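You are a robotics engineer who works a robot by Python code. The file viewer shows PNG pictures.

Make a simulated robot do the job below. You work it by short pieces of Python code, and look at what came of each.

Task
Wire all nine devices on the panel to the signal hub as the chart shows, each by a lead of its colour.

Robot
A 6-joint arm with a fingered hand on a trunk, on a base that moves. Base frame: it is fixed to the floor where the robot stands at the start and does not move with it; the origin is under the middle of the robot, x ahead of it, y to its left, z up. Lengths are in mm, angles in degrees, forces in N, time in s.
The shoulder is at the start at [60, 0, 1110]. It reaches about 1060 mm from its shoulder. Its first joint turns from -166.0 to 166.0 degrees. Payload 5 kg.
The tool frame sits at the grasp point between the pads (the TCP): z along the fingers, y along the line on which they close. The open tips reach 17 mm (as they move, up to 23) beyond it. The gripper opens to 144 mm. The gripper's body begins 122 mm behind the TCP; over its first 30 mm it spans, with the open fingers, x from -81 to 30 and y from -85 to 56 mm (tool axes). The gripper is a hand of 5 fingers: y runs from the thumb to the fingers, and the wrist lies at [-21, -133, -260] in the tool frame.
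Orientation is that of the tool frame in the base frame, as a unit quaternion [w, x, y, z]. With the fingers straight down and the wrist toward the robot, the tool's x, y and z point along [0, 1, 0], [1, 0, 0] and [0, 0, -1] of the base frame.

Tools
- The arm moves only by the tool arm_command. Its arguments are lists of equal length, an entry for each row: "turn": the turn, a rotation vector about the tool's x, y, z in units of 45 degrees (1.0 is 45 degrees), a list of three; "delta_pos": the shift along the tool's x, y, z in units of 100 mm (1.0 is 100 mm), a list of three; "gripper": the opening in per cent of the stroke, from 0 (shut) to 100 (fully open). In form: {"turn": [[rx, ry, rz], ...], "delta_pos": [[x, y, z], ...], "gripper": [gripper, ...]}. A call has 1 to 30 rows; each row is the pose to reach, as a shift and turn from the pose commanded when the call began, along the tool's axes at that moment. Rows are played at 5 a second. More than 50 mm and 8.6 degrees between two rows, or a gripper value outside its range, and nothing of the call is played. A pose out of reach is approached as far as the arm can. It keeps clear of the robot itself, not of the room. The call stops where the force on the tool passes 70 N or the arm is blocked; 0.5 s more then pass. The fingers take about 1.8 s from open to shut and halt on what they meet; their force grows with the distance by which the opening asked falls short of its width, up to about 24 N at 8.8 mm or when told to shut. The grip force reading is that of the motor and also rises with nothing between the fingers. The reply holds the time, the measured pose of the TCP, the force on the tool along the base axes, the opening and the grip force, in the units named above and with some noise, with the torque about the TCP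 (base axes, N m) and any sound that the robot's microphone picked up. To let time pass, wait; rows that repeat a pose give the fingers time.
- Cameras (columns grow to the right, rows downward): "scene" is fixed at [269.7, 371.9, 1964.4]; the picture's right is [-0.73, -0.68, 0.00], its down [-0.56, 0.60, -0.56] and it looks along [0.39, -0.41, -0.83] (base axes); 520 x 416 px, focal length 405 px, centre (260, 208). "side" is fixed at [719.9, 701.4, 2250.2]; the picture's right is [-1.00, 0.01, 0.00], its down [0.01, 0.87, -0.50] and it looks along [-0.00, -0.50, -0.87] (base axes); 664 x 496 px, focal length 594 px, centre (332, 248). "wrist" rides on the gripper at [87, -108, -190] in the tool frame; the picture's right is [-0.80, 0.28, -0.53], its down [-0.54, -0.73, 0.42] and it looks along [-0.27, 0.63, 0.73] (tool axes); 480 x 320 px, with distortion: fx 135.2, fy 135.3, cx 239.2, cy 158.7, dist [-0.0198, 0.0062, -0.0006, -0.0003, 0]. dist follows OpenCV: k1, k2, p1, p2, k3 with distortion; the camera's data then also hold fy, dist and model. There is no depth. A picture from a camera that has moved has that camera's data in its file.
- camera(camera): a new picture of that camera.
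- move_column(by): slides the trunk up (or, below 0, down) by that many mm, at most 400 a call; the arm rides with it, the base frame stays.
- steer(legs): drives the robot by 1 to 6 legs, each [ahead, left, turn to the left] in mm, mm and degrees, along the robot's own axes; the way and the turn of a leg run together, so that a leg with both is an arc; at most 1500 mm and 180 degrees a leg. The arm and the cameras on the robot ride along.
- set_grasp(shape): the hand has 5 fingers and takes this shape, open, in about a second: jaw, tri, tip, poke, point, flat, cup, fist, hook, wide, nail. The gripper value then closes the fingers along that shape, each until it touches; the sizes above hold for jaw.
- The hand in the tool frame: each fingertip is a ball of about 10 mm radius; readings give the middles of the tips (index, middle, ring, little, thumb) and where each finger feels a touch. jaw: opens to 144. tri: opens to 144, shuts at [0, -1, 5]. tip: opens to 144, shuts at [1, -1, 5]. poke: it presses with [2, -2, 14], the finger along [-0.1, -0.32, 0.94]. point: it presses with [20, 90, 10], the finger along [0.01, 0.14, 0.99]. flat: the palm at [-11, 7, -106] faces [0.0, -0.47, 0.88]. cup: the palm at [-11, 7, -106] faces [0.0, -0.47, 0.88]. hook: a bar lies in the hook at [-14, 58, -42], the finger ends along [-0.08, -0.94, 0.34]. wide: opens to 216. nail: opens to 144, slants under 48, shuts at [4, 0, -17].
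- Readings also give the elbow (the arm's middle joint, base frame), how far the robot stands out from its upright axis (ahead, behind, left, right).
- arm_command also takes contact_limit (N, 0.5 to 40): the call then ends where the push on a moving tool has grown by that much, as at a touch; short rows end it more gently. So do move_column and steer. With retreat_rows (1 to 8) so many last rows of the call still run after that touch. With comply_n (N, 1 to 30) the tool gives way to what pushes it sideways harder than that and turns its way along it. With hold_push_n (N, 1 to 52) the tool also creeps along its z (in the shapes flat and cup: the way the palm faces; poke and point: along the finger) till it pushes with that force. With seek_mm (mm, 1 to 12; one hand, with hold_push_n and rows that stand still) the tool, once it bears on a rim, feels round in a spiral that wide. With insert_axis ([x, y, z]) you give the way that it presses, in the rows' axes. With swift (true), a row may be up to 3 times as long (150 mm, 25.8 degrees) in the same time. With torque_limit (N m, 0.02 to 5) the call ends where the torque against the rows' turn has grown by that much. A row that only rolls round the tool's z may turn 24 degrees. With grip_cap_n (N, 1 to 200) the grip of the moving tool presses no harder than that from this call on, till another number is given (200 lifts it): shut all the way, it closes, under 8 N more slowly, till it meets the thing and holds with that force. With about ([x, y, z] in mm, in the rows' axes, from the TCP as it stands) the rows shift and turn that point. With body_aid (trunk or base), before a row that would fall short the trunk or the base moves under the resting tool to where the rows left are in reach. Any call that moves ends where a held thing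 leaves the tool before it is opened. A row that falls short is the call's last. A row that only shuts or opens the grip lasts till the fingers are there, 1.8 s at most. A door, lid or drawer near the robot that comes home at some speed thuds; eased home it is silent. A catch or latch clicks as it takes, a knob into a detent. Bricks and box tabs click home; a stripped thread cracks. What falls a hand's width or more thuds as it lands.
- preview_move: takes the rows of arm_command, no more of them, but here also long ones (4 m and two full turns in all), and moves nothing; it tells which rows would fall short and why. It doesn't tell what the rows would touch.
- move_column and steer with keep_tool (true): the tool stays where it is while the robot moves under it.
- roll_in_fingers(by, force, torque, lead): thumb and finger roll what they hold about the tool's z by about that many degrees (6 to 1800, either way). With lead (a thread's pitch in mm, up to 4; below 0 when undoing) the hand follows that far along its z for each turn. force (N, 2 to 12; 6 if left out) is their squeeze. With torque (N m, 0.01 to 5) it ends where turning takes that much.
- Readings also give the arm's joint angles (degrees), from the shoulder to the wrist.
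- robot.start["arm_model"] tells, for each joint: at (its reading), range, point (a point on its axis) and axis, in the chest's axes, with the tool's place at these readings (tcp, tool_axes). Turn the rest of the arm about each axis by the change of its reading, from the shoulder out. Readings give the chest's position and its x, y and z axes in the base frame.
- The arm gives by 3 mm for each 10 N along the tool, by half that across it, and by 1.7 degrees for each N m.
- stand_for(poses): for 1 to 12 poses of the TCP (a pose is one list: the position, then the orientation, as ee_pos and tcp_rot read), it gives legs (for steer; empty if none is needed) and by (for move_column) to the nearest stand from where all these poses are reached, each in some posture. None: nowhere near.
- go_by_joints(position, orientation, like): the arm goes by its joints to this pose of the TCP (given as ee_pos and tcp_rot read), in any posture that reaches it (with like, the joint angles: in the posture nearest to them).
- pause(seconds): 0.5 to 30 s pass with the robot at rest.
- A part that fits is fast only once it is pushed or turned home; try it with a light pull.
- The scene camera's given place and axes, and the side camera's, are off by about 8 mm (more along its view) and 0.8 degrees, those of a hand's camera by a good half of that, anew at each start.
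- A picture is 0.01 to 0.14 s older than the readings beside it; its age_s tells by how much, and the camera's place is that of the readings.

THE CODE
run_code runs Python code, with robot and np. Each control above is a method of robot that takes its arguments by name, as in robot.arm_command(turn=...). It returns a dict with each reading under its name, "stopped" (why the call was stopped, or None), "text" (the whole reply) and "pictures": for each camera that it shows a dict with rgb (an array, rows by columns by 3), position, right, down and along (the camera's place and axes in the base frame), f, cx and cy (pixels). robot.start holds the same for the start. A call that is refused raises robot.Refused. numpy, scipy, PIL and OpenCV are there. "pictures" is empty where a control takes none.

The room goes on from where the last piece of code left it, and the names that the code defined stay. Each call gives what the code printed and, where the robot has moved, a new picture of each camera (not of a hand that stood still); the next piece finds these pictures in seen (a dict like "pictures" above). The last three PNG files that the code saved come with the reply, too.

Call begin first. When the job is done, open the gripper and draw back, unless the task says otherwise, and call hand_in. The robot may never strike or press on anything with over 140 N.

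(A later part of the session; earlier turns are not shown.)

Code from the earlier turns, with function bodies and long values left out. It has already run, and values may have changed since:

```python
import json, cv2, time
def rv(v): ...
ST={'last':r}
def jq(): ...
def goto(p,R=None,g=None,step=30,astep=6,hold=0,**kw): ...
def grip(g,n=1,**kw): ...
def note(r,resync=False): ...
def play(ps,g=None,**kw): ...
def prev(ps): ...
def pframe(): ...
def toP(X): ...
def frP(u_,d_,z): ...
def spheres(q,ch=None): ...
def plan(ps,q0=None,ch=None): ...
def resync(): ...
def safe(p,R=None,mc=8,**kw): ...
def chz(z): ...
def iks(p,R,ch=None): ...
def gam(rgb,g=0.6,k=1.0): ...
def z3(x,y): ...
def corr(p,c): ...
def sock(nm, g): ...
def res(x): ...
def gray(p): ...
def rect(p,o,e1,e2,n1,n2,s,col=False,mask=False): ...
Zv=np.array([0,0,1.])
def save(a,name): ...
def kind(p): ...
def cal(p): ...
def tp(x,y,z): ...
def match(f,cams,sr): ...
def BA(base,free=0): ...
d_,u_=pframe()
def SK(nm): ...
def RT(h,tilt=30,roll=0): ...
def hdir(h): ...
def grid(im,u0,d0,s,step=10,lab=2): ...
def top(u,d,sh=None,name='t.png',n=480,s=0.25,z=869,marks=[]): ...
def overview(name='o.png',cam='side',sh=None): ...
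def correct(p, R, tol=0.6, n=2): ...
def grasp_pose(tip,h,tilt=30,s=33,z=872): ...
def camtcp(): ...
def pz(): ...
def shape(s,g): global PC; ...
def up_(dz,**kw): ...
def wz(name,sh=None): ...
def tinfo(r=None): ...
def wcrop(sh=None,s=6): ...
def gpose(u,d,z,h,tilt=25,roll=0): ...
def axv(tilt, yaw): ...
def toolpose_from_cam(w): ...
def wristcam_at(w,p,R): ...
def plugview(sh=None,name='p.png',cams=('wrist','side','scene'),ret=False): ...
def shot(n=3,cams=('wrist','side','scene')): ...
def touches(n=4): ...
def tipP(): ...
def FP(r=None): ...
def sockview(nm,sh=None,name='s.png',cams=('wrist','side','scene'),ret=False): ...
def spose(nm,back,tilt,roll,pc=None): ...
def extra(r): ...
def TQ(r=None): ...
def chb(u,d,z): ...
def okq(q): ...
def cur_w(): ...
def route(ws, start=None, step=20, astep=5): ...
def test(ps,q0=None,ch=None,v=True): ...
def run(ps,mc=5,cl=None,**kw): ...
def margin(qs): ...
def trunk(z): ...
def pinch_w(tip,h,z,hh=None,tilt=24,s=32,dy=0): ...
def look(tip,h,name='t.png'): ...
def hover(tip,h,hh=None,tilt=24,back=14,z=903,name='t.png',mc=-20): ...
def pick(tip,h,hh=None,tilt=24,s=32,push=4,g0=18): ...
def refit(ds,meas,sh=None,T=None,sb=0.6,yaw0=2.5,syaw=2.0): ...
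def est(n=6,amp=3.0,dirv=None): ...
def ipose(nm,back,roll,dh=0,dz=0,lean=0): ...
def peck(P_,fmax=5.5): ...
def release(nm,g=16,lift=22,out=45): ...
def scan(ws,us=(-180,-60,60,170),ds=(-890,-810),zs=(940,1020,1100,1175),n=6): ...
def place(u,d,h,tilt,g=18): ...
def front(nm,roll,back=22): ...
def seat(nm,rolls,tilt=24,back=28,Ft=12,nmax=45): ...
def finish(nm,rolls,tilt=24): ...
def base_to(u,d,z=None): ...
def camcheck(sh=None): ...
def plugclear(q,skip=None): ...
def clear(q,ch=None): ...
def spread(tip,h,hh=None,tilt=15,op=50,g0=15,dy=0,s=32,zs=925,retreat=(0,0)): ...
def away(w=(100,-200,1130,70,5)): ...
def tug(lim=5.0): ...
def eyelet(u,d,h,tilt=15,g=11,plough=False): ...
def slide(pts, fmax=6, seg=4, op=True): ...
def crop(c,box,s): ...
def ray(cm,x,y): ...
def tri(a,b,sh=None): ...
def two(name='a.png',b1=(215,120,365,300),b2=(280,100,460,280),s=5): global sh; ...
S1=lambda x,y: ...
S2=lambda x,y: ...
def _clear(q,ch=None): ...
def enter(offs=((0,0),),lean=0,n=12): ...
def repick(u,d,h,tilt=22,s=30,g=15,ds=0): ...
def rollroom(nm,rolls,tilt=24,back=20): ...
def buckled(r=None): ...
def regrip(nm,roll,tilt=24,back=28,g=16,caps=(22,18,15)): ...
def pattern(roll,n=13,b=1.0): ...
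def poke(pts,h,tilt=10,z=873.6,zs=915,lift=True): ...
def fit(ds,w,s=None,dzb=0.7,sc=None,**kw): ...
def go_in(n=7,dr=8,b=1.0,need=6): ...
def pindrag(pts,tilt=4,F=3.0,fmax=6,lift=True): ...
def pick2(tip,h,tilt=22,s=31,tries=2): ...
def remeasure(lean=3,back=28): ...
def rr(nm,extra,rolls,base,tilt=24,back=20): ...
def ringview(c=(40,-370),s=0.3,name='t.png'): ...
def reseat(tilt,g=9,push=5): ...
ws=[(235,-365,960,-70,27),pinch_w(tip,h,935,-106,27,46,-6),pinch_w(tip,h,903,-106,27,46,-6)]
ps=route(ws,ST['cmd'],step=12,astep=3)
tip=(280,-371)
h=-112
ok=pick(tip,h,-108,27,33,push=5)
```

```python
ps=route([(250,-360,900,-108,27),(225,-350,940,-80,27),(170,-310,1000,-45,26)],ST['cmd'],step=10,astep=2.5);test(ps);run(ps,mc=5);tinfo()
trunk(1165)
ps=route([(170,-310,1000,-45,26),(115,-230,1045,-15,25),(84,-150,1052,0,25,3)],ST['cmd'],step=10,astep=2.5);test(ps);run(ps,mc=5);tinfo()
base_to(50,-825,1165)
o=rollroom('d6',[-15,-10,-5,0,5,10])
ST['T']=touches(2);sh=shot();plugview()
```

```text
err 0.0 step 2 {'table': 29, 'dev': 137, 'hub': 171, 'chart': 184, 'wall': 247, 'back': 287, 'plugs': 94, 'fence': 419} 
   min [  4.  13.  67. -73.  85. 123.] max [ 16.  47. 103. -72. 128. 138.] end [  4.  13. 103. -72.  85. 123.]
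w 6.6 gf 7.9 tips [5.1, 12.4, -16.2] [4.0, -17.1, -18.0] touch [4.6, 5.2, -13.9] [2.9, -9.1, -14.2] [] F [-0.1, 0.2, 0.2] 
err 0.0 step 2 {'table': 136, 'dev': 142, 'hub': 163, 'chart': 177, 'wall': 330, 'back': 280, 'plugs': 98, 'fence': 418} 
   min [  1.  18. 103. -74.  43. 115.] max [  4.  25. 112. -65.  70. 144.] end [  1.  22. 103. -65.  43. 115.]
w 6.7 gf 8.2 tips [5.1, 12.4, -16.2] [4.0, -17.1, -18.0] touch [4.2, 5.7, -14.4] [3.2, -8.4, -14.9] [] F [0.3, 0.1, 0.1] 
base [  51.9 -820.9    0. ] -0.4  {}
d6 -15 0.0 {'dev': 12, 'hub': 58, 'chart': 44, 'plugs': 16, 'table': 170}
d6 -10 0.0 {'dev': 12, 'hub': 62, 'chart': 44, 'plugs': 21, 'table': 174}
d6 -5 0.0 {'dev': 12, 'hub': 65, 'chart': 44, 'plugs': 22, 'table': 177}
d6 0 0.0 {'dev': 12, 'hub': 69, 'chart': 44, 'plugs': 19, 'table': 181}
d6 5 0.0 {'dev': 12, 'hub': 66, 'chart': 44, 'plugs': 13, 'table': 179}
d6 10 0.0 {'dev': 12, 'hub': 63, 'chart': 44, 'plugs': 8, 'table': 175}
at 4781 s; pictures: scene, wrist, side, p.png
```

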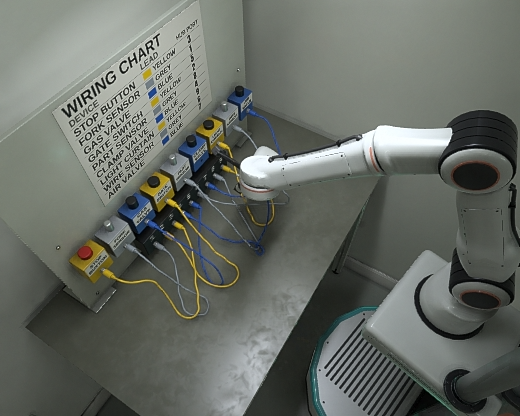

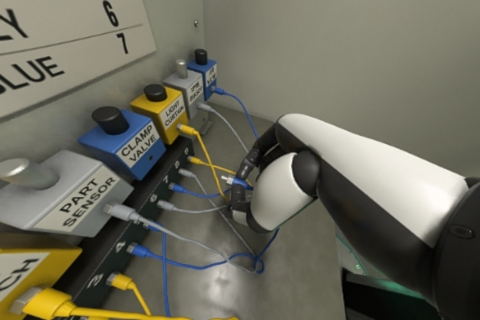

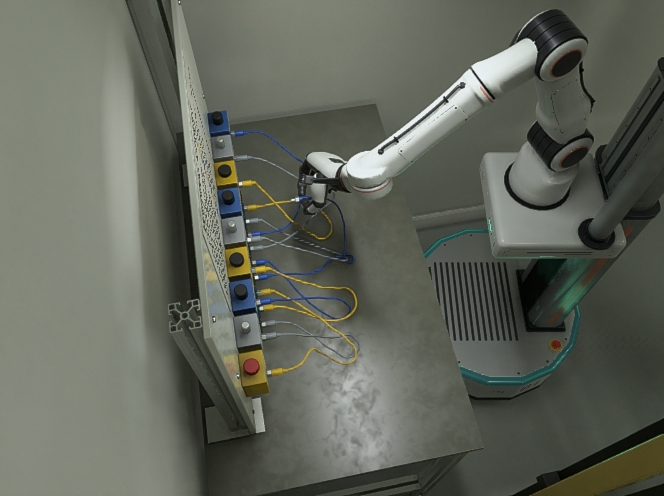

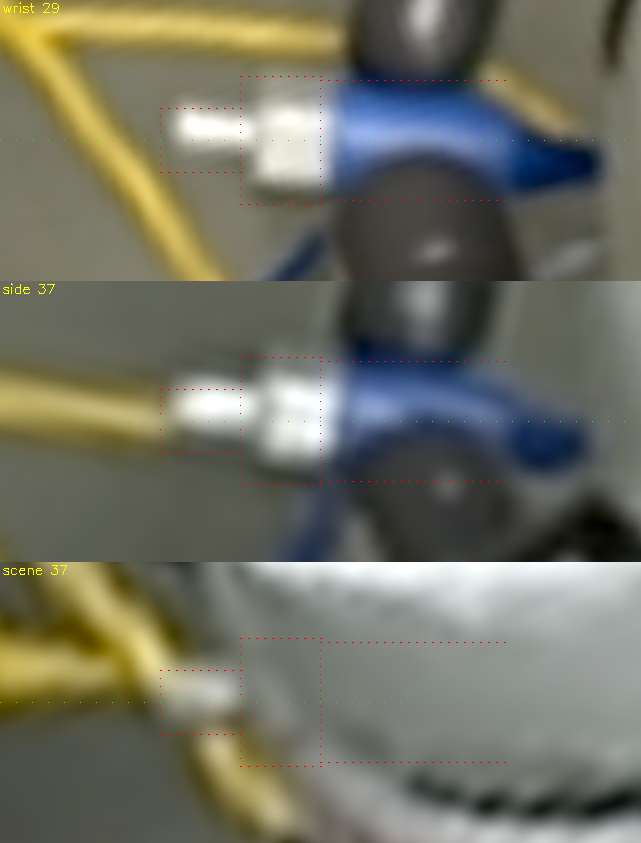

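```python
front('d6',28,back=62)
```

```text
touch [[3.7, 4.8, -13.7], [3.2, -8.3, -14.9]] w 6.8
t 4790.4 p [833.2, -101.6, 1031.7] F [0.3, -0.2, 0.0] w 6.8 gf 7.7 q [-11.6, 22.7, 0.0, 98.3, -31.3, 48.2, 106.5]  {'mean force': [-0.13, 0.2, -0.43], 'touch': [[4.1, 4.4, -14.3], None, None, None, [3.2, -8.3, -15.4]]}
at 4791 s; pictures: scene, wrist, side, p.png
```

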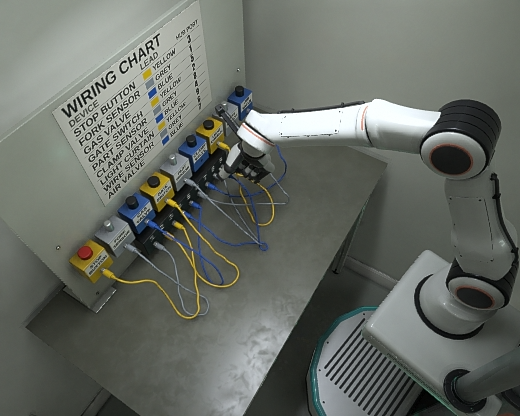

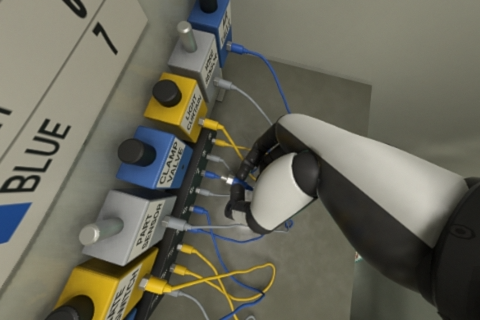

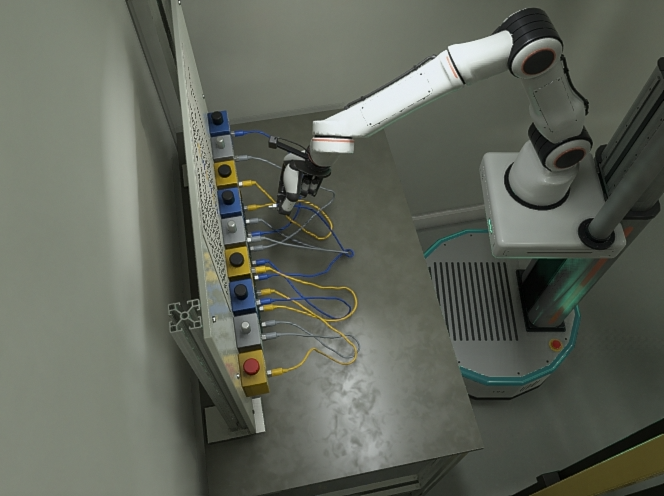

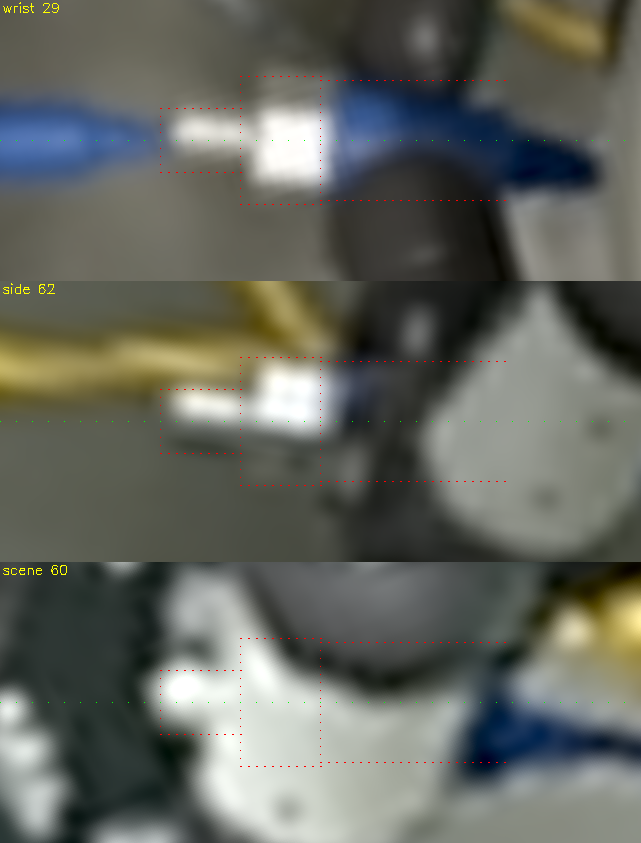

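```python
fit(1.5,[(5.5,1.25),(16.5,0.5),(23,0),(45,-2.7),(53,-3.7)],[(6,1.6),(16.5,0.6),(24,-0.6)],sc=[(3,1.4),(42,-4.0),(52,-5)],yaw0=2,syaw=2.5)
safe(*ipose('d6',62,-3),step=10,hold=1,mc=0)
front('d6',-3)
```

```text
dy,dz [ 1.4 -2.1] bias [-0.1  0.1 -0.5] tip [31.4 -2.3 -2.4] tilt 18.7 yaw 0.3
touch [[4.4, 5.0, -14.2], [2.8, -8.0, -14.8]] w 5.5
t 4801.0 p [872.9, -101.8, 1032.5] F [-0.3, 0.0, -0.3] w 5.5 gf 8.1 q [-22.7, 35.8, 0.0, 82.7, -70.3, 74.0, 111.0]  {'mean force': [-0.39, 0.14, -0.22], 'touch': [[5.2, 4.7, -14.0], None, None, None, [2.4, -7.5, -14.8]]}
at 4802 s; pictures: scene, wrist, side, p.png
```

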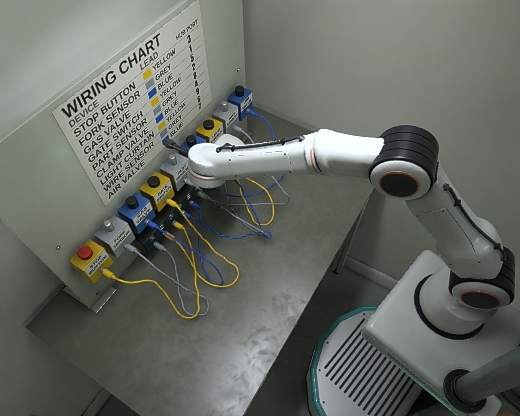

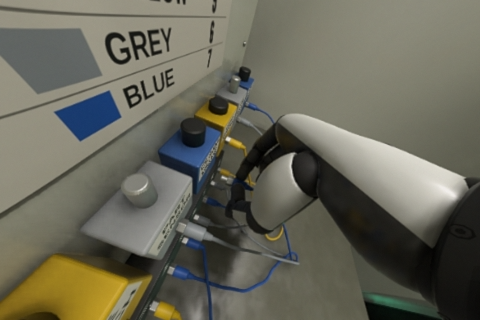

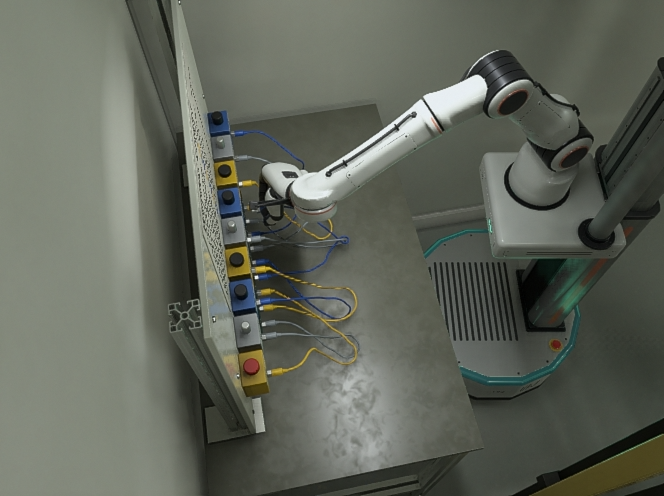

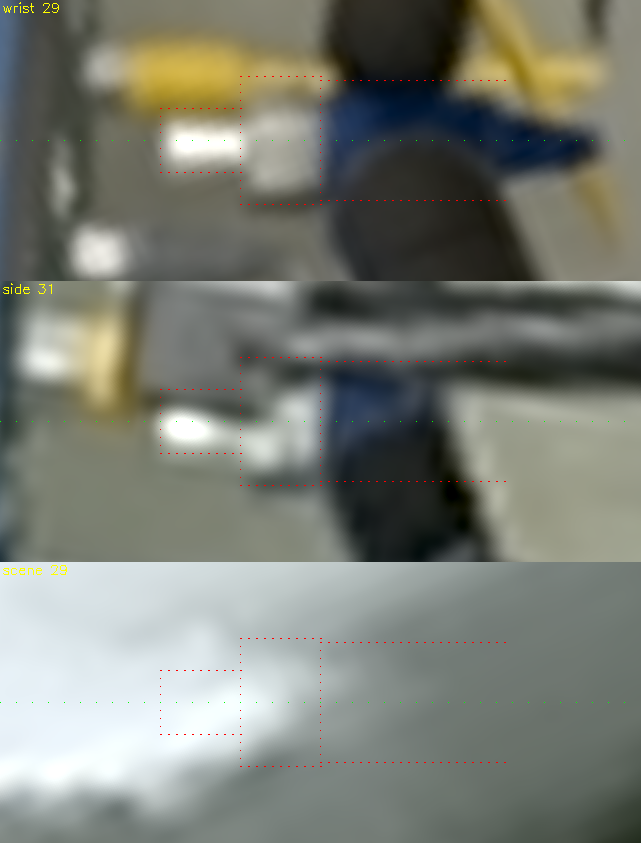

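```python
hit=go_in(n=3,dr=4,b=0.7);print(hit)
```

```text
roll -3.0 lean 0 room 15.9
est [0.3 0.1 0. ]
(-0.37, 0.59) k 5.4 span 4.8 [0.5 0.  0.  0.9 2.1 1.7 2.9 3.  3.4 4.  3.8 6.1] [-0.3 -6.1 -0.7] 4.3
hit True [  81.5    5.7 1045.5]
w 4.3 gf 18.3 tips [5.1, 12.0, -15.3] [3.2, -16.0, -16.8] touch [1.6, 4.3, -9.1] [2.4, -8.3, -8.7] [] F [-6.01, -0.88, -0.66] 
True
at 4820 s; pictures: scene, wrist, side, s.png
```

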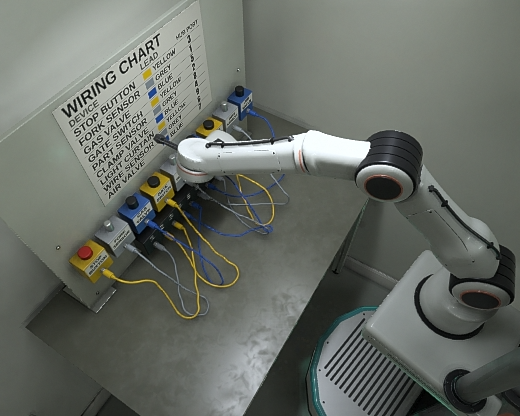

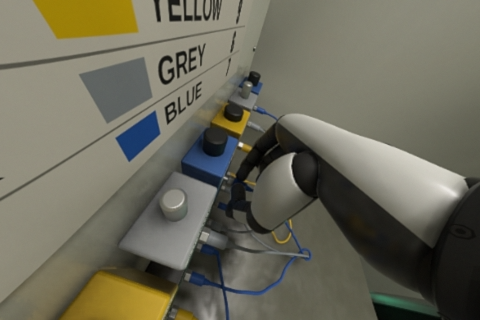

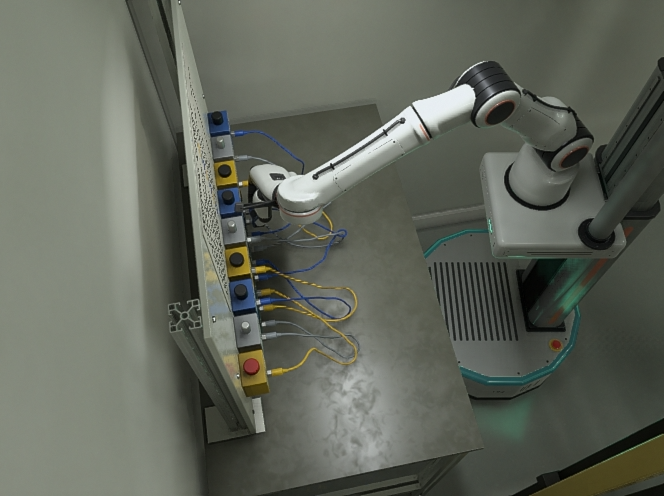

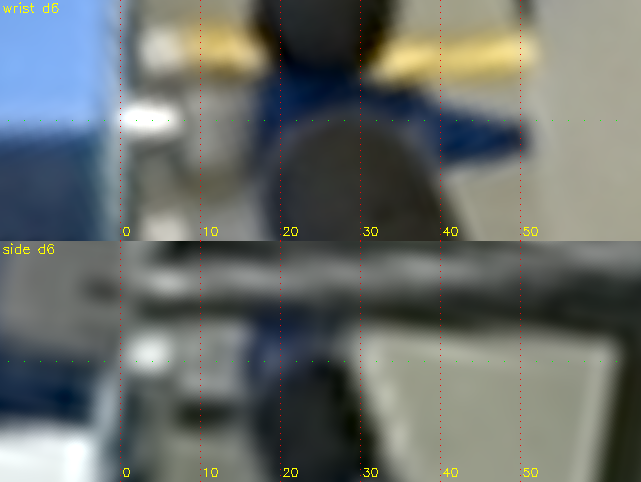

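```python
pc_,Rc_=ST['cmd'];S_=SK('d6');dep=0
for i,a_ in enumerate((3,-3,3,-3,3,-3,0)):
    f_=FP()
    if -f_[1]<7.5: dep+=0.5
    Q=rv(d_*np.radians(a_));goto(S_+Q@(pc_-S_)+d_*dep+Zv*0.8,Q@Rc_,astep=2,hold=1)
    print(a_,dep,FP(),ST['last']['gripper_width'],extra(ST['last']))
    if ST['last']['gripper_width']<3.2: break
tinfo();sh=shot();sockview('d6',cams=('wrist','side'))
```

```text
3 0.5 [-0.7 -3.1 -1.1] 4.3 {}
-3 1.0 [ 0.3 -4.5 -0.5] 4.2 {}
3 1.5 [-1.1 -6.8 -0.1] 4.3 {}
-3 2.0 [-1.5 -6.9  0.4] 4.4 {}
3 2.5 [-0.1 -7.1 -0.5] 4.5 {}
-3 3.0 [-1.6 -7.6 -1.2] 4.5 {}
0 3.0 [-0.5 -7.9 -1.2] 4.5 {}
w 4.5 gf 18.1 tips [5.0, 11.2, -15.4] [3.0, -15.6, -18.6] touch [0.3, 3.8, -10.3] [2.8, -8.8, -9.4] [] F [-7.9, -1.0, -1.2]
at 4828 s; pictures: scene, wrist, side, s.png
```

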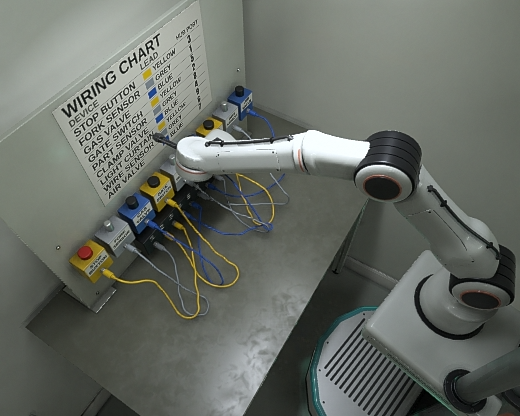

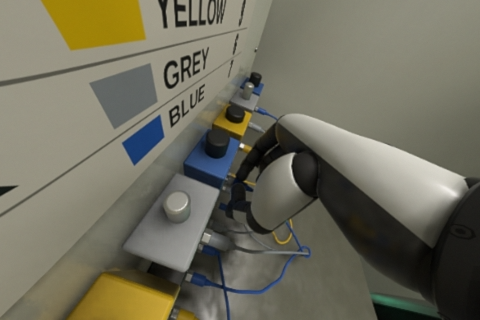

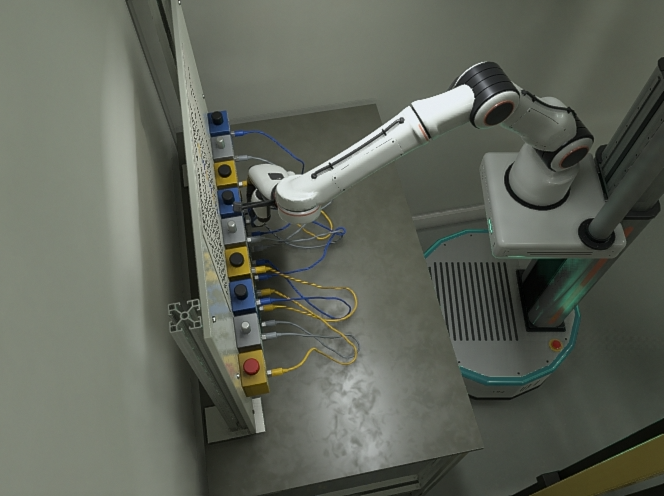

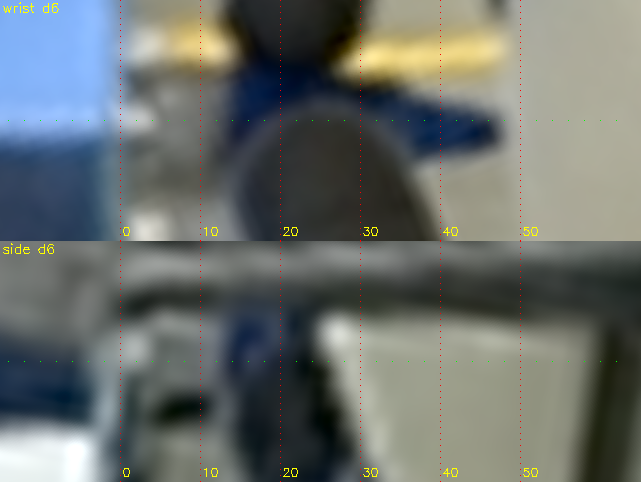

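```python
o=rollroom('d6',[-13,-5,3])
if min(o.values())>8: finish('d6',[-13,-5,3])
```

```text
d6 -13 0.0 {'dev': 12, 'hub': 60, 'chart': 44, 'plugs': 18, 'table': 172}
d6 -5 0.0 {'dev': 12, 'hub': 65, 'chart': 44, 'plugs': 22, 'table': 177}
d6 3 0.0 {'dev': 12, 'hub': 68, 'chart': 44, 'plugs': 16, 'table': 180}
est [ 0.3  0.3 -0.2]
pre [-0.9  0.4  0.2] None w 6.8 gf 17.9 tips [4.4, 11.1, -16.0] [3.1, -17.0, -17.3] touch [4.9, 4.9, -15.7] [3.3, -9.4, -18.1] [] F [-1.73, -1.29, 0.28] 
-13:1.3/3 -13:2.6/5 -13:3.9/7 -5:5.1/8 3:6.0/7 -5:7.2/9 SNAP -13:8.0/9 -5:8.8/12 3:8.9/10 -5:9.3/10 -13:9.8/11
o [0.8 9.8 0.2] F [ -1.6 -11.2   0.3] w 7.2
tug held 5.1 N at 6.9 mm, push again -10.6 {}
DONE ['d1', 'h1', 'd2', 'h2', 'h3', 'd3', 'h4', 'h5', 'd4', 'h6', 'h7', 'h8', 'h9', 'd7', 'd8', 'd9', 'd5', 'd6']
at 4865 s; pictures: scene, wrist, side, s.png
```

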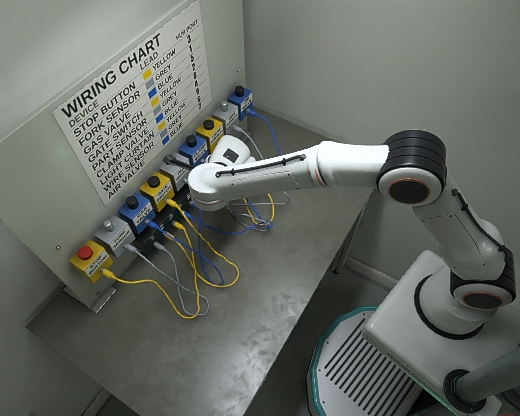

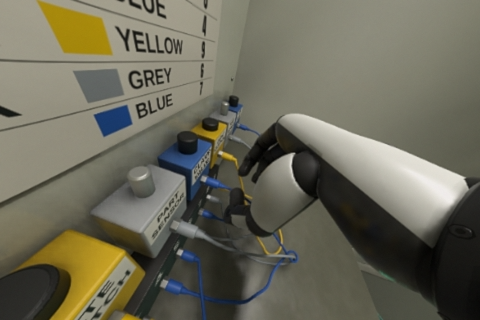

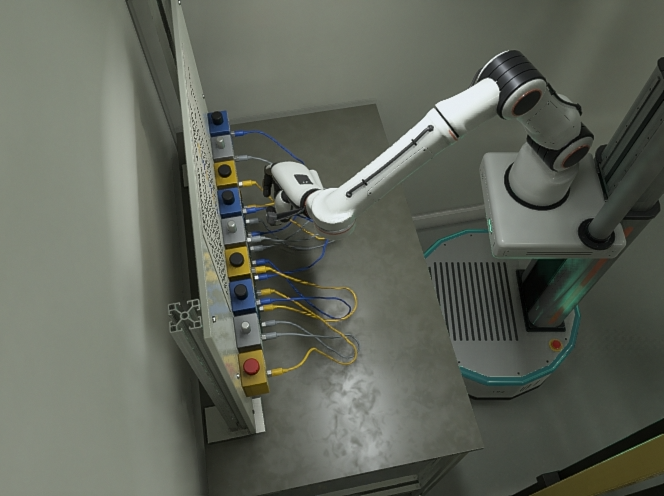

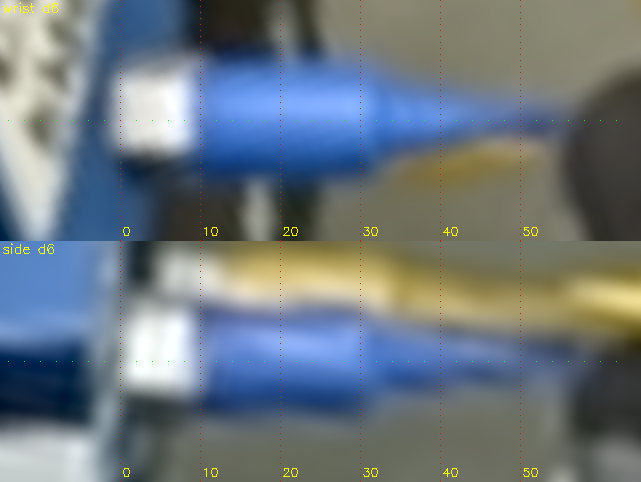

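```python
c=pz();run(route([(c[0],-150,1130,0,22,-5),(80,-300,1150,10,22,0)],ST['cmd'],step=20,astep=5),mc=0)
base_to(20,-960,1165)
run(route([(80,-300,1150,10,22,0),(-20,-380,1080,55,25,0)],ST['cmd'],step=20,astep=3),mc=0);est(2)
sh=shot(10);overview()
def strip(nm,cam='side'):
    im=sockview(nm,cams=(cam,),ret=True);return cv2.resize(im[30:241,40:600],None,fx=0.6,fy=0.6,interpolation=cv2.INTER_AREA)
rows_=[np.hstack([strip('d%d'%k),strip('d%d'%k,'scene'),strip('h%d'%k),strip('h%d'%k,'scene')]) for k in range(1,10)]
save(np.vstack(rows_),'all.png')
save(cv2.resize(np.clip(sh['wrist']['rgb'],0,255).astype(np.uint8),None,fx=3.5,fy=3.5,interpolation=cv2.INTER_CUBIC),'w.png')
```

```text
base [  19.4 -959.3    0. ] -0.2  {}
at 4878 s; pictures: scene, wrist, side, o.png, all.png, w.png
```

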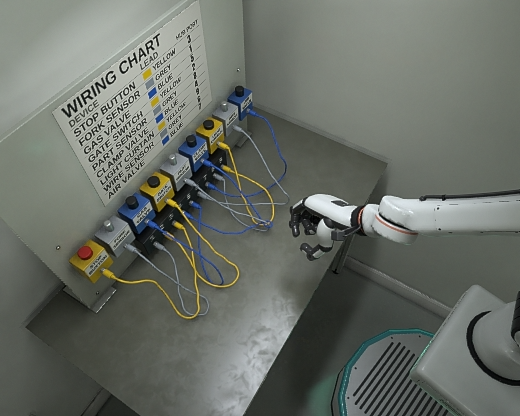

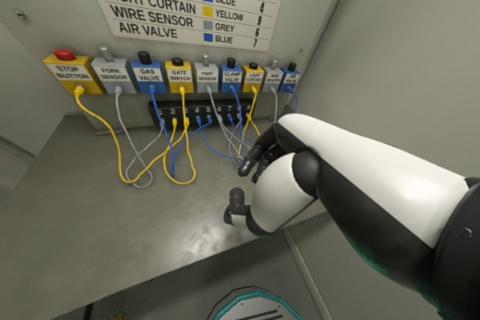

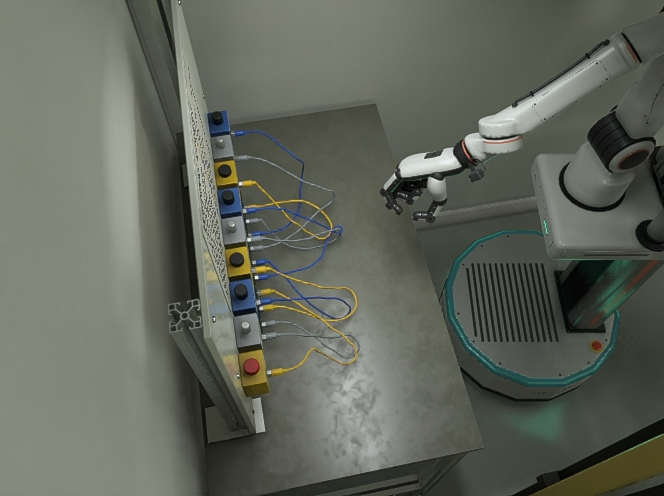

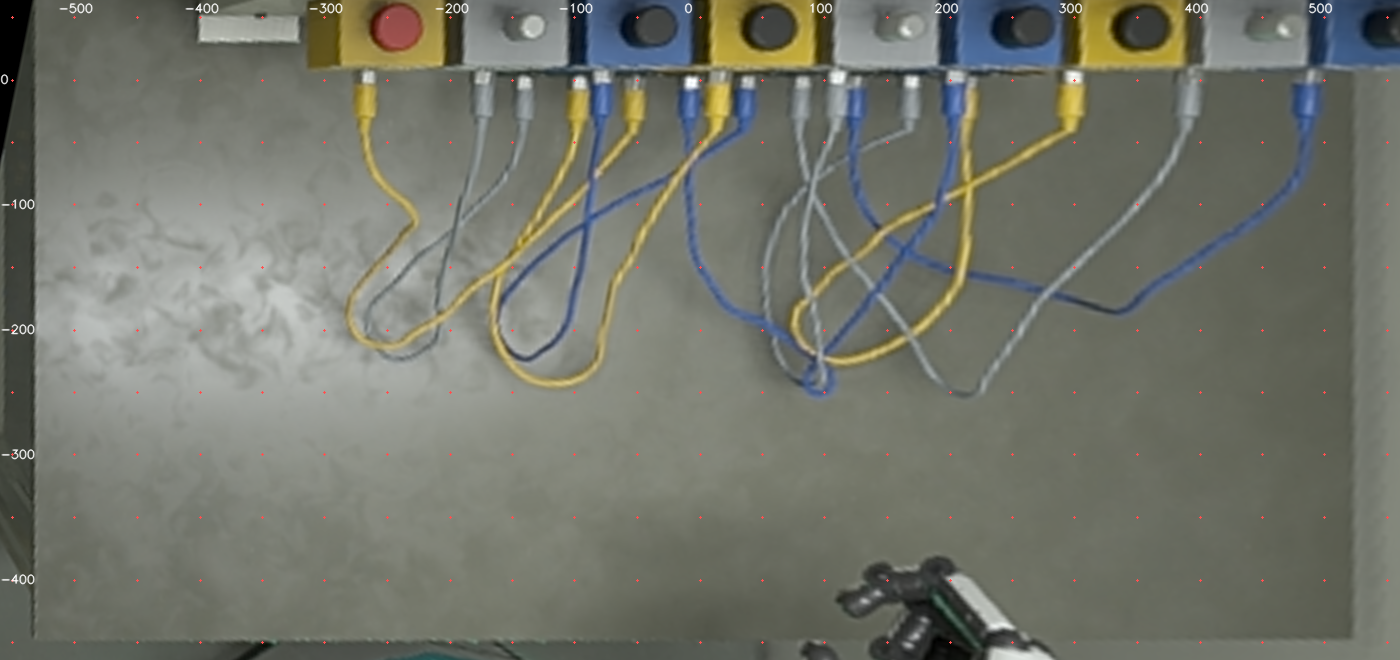

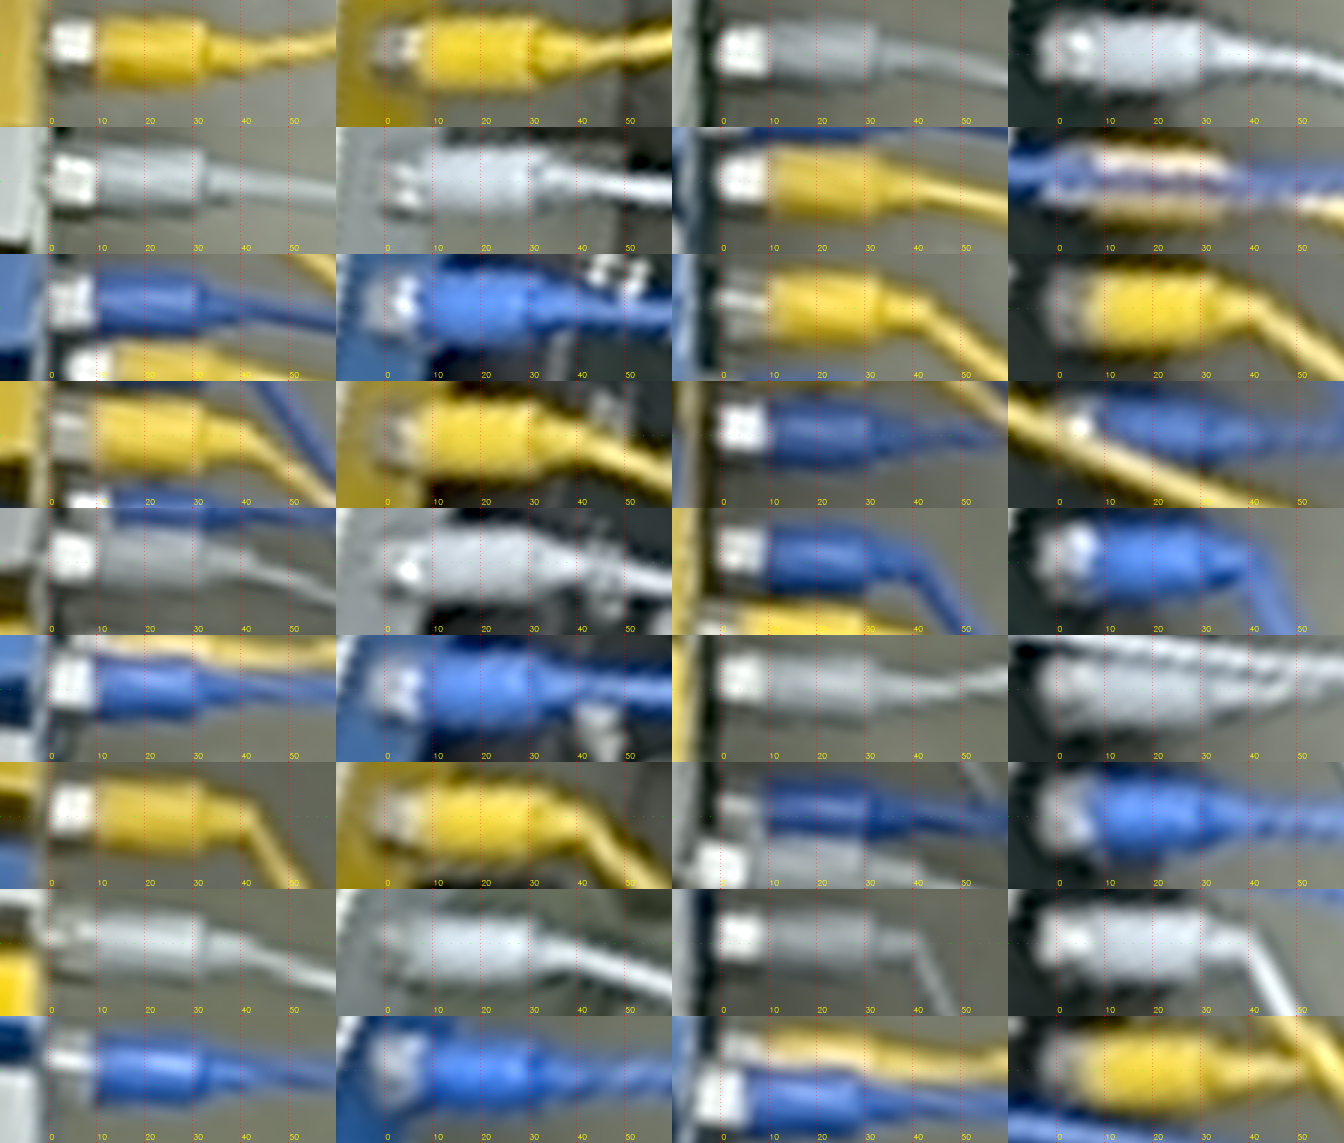

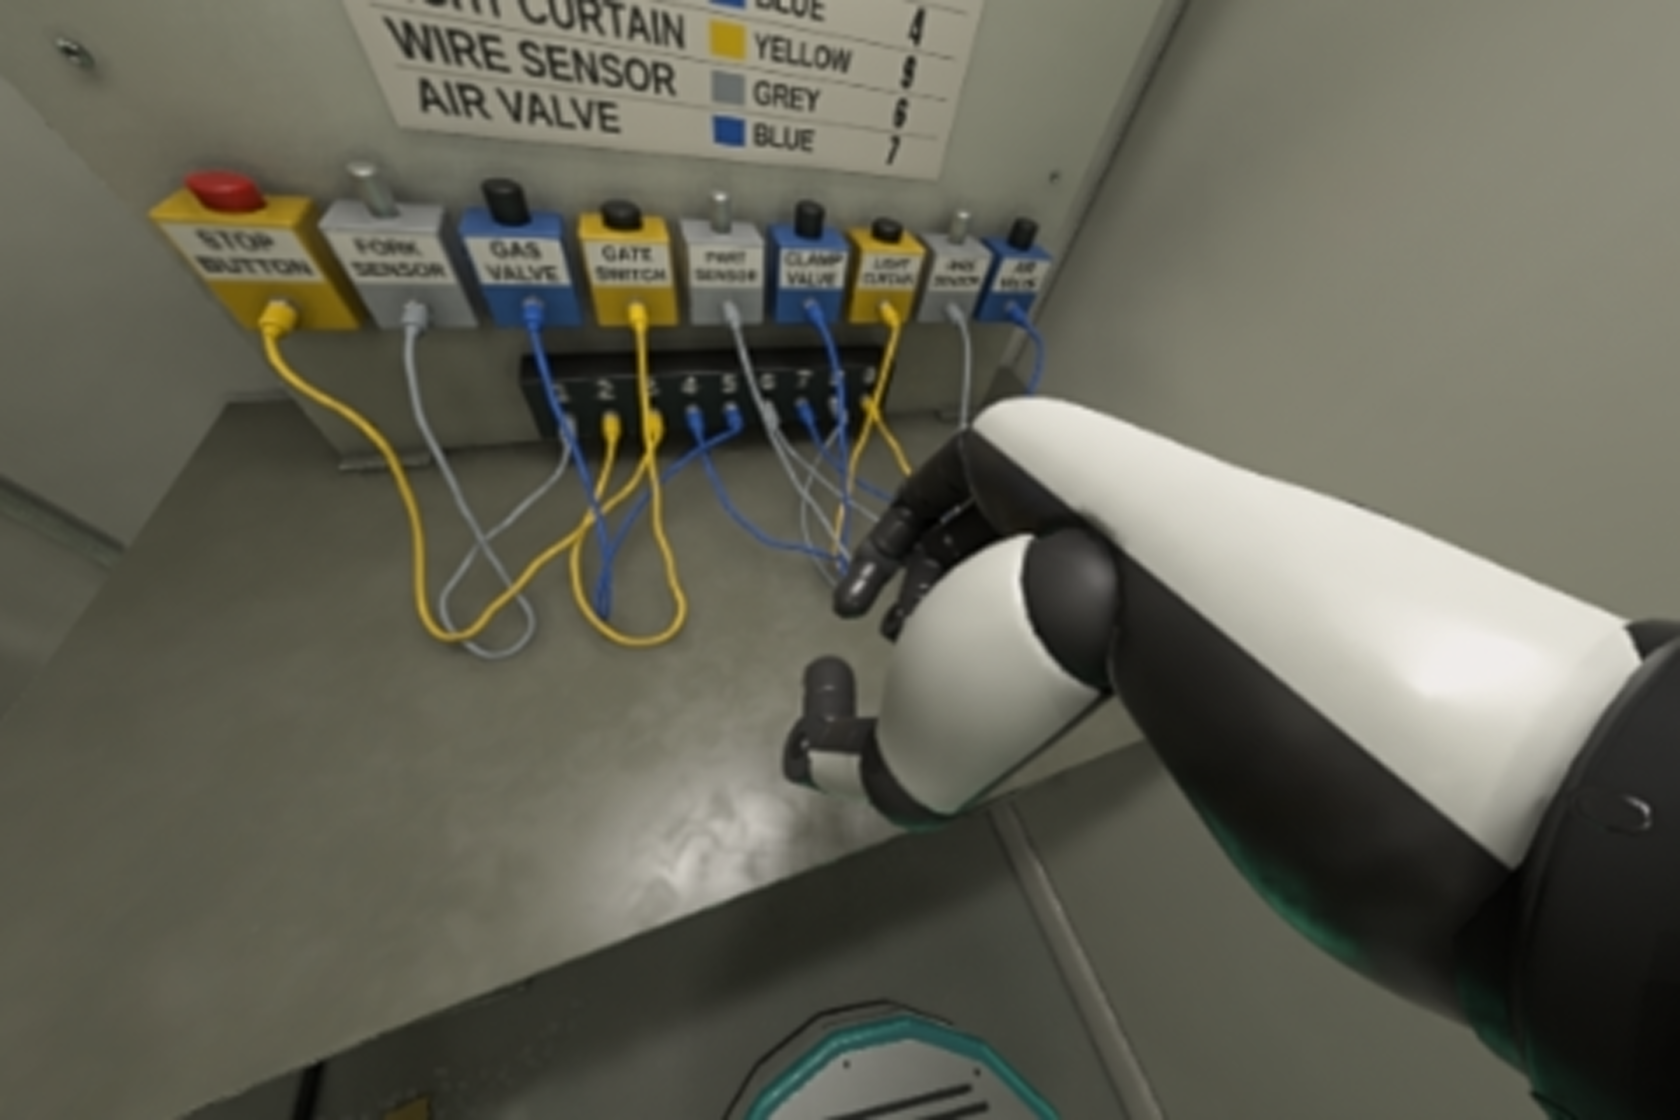

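```python
run(route([(-20,-380,1080,55,25,0),(-30,-340,1200,55,40,0)],ST['cmd'],step=20,astep=3),mc=0)
r=grip(100,6);print(r['gripper_width'])
sh=shot(8)
im=rect(sh['wrist'],frP(0,48,1290),u_,-Zv,1000,700,0.8,True).clip(0,255)
save(gam(im,.85).astype(np.uint8),'c.png')
print(clear(jq()),FP())
```

```text
139.4
{'table': np.float64(321.83510101816137), 'dev': np.float64(314.05499318183666), 'hub': np.float64(375.10721173135386), 'chart': np.float64(337.048957591968), 'wall': np.float64(446.382247032524), 'back': np.float64(440.048957591968), 'plugs': np.float64(292.9275320396064), 'fence': np.float64(548.9449978831314)} [-0.3 -0.   0.1]
at 4883 s; pictures: scene, wrist, side, c.png
```

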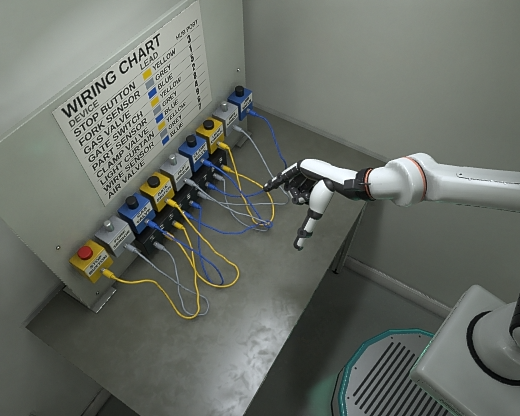

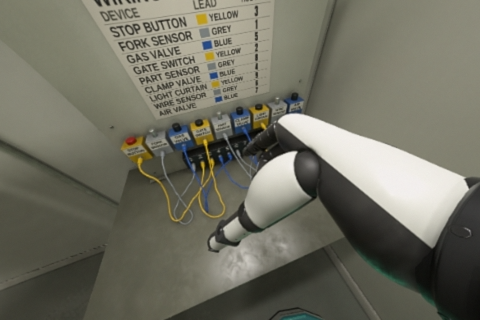

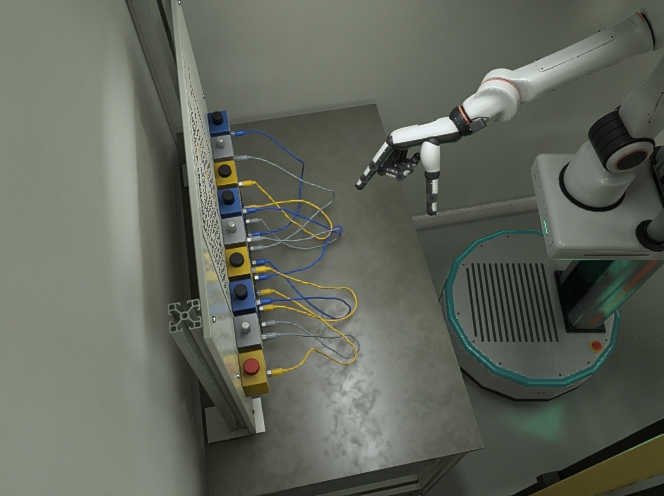

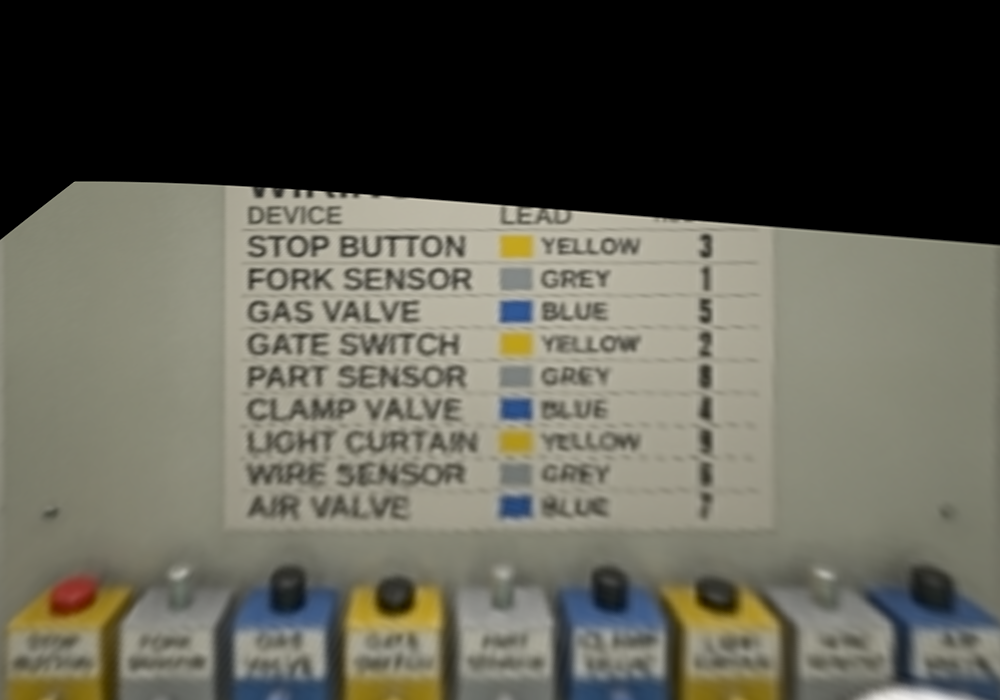

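Request:
hand_in()

```text
Handed in.
```

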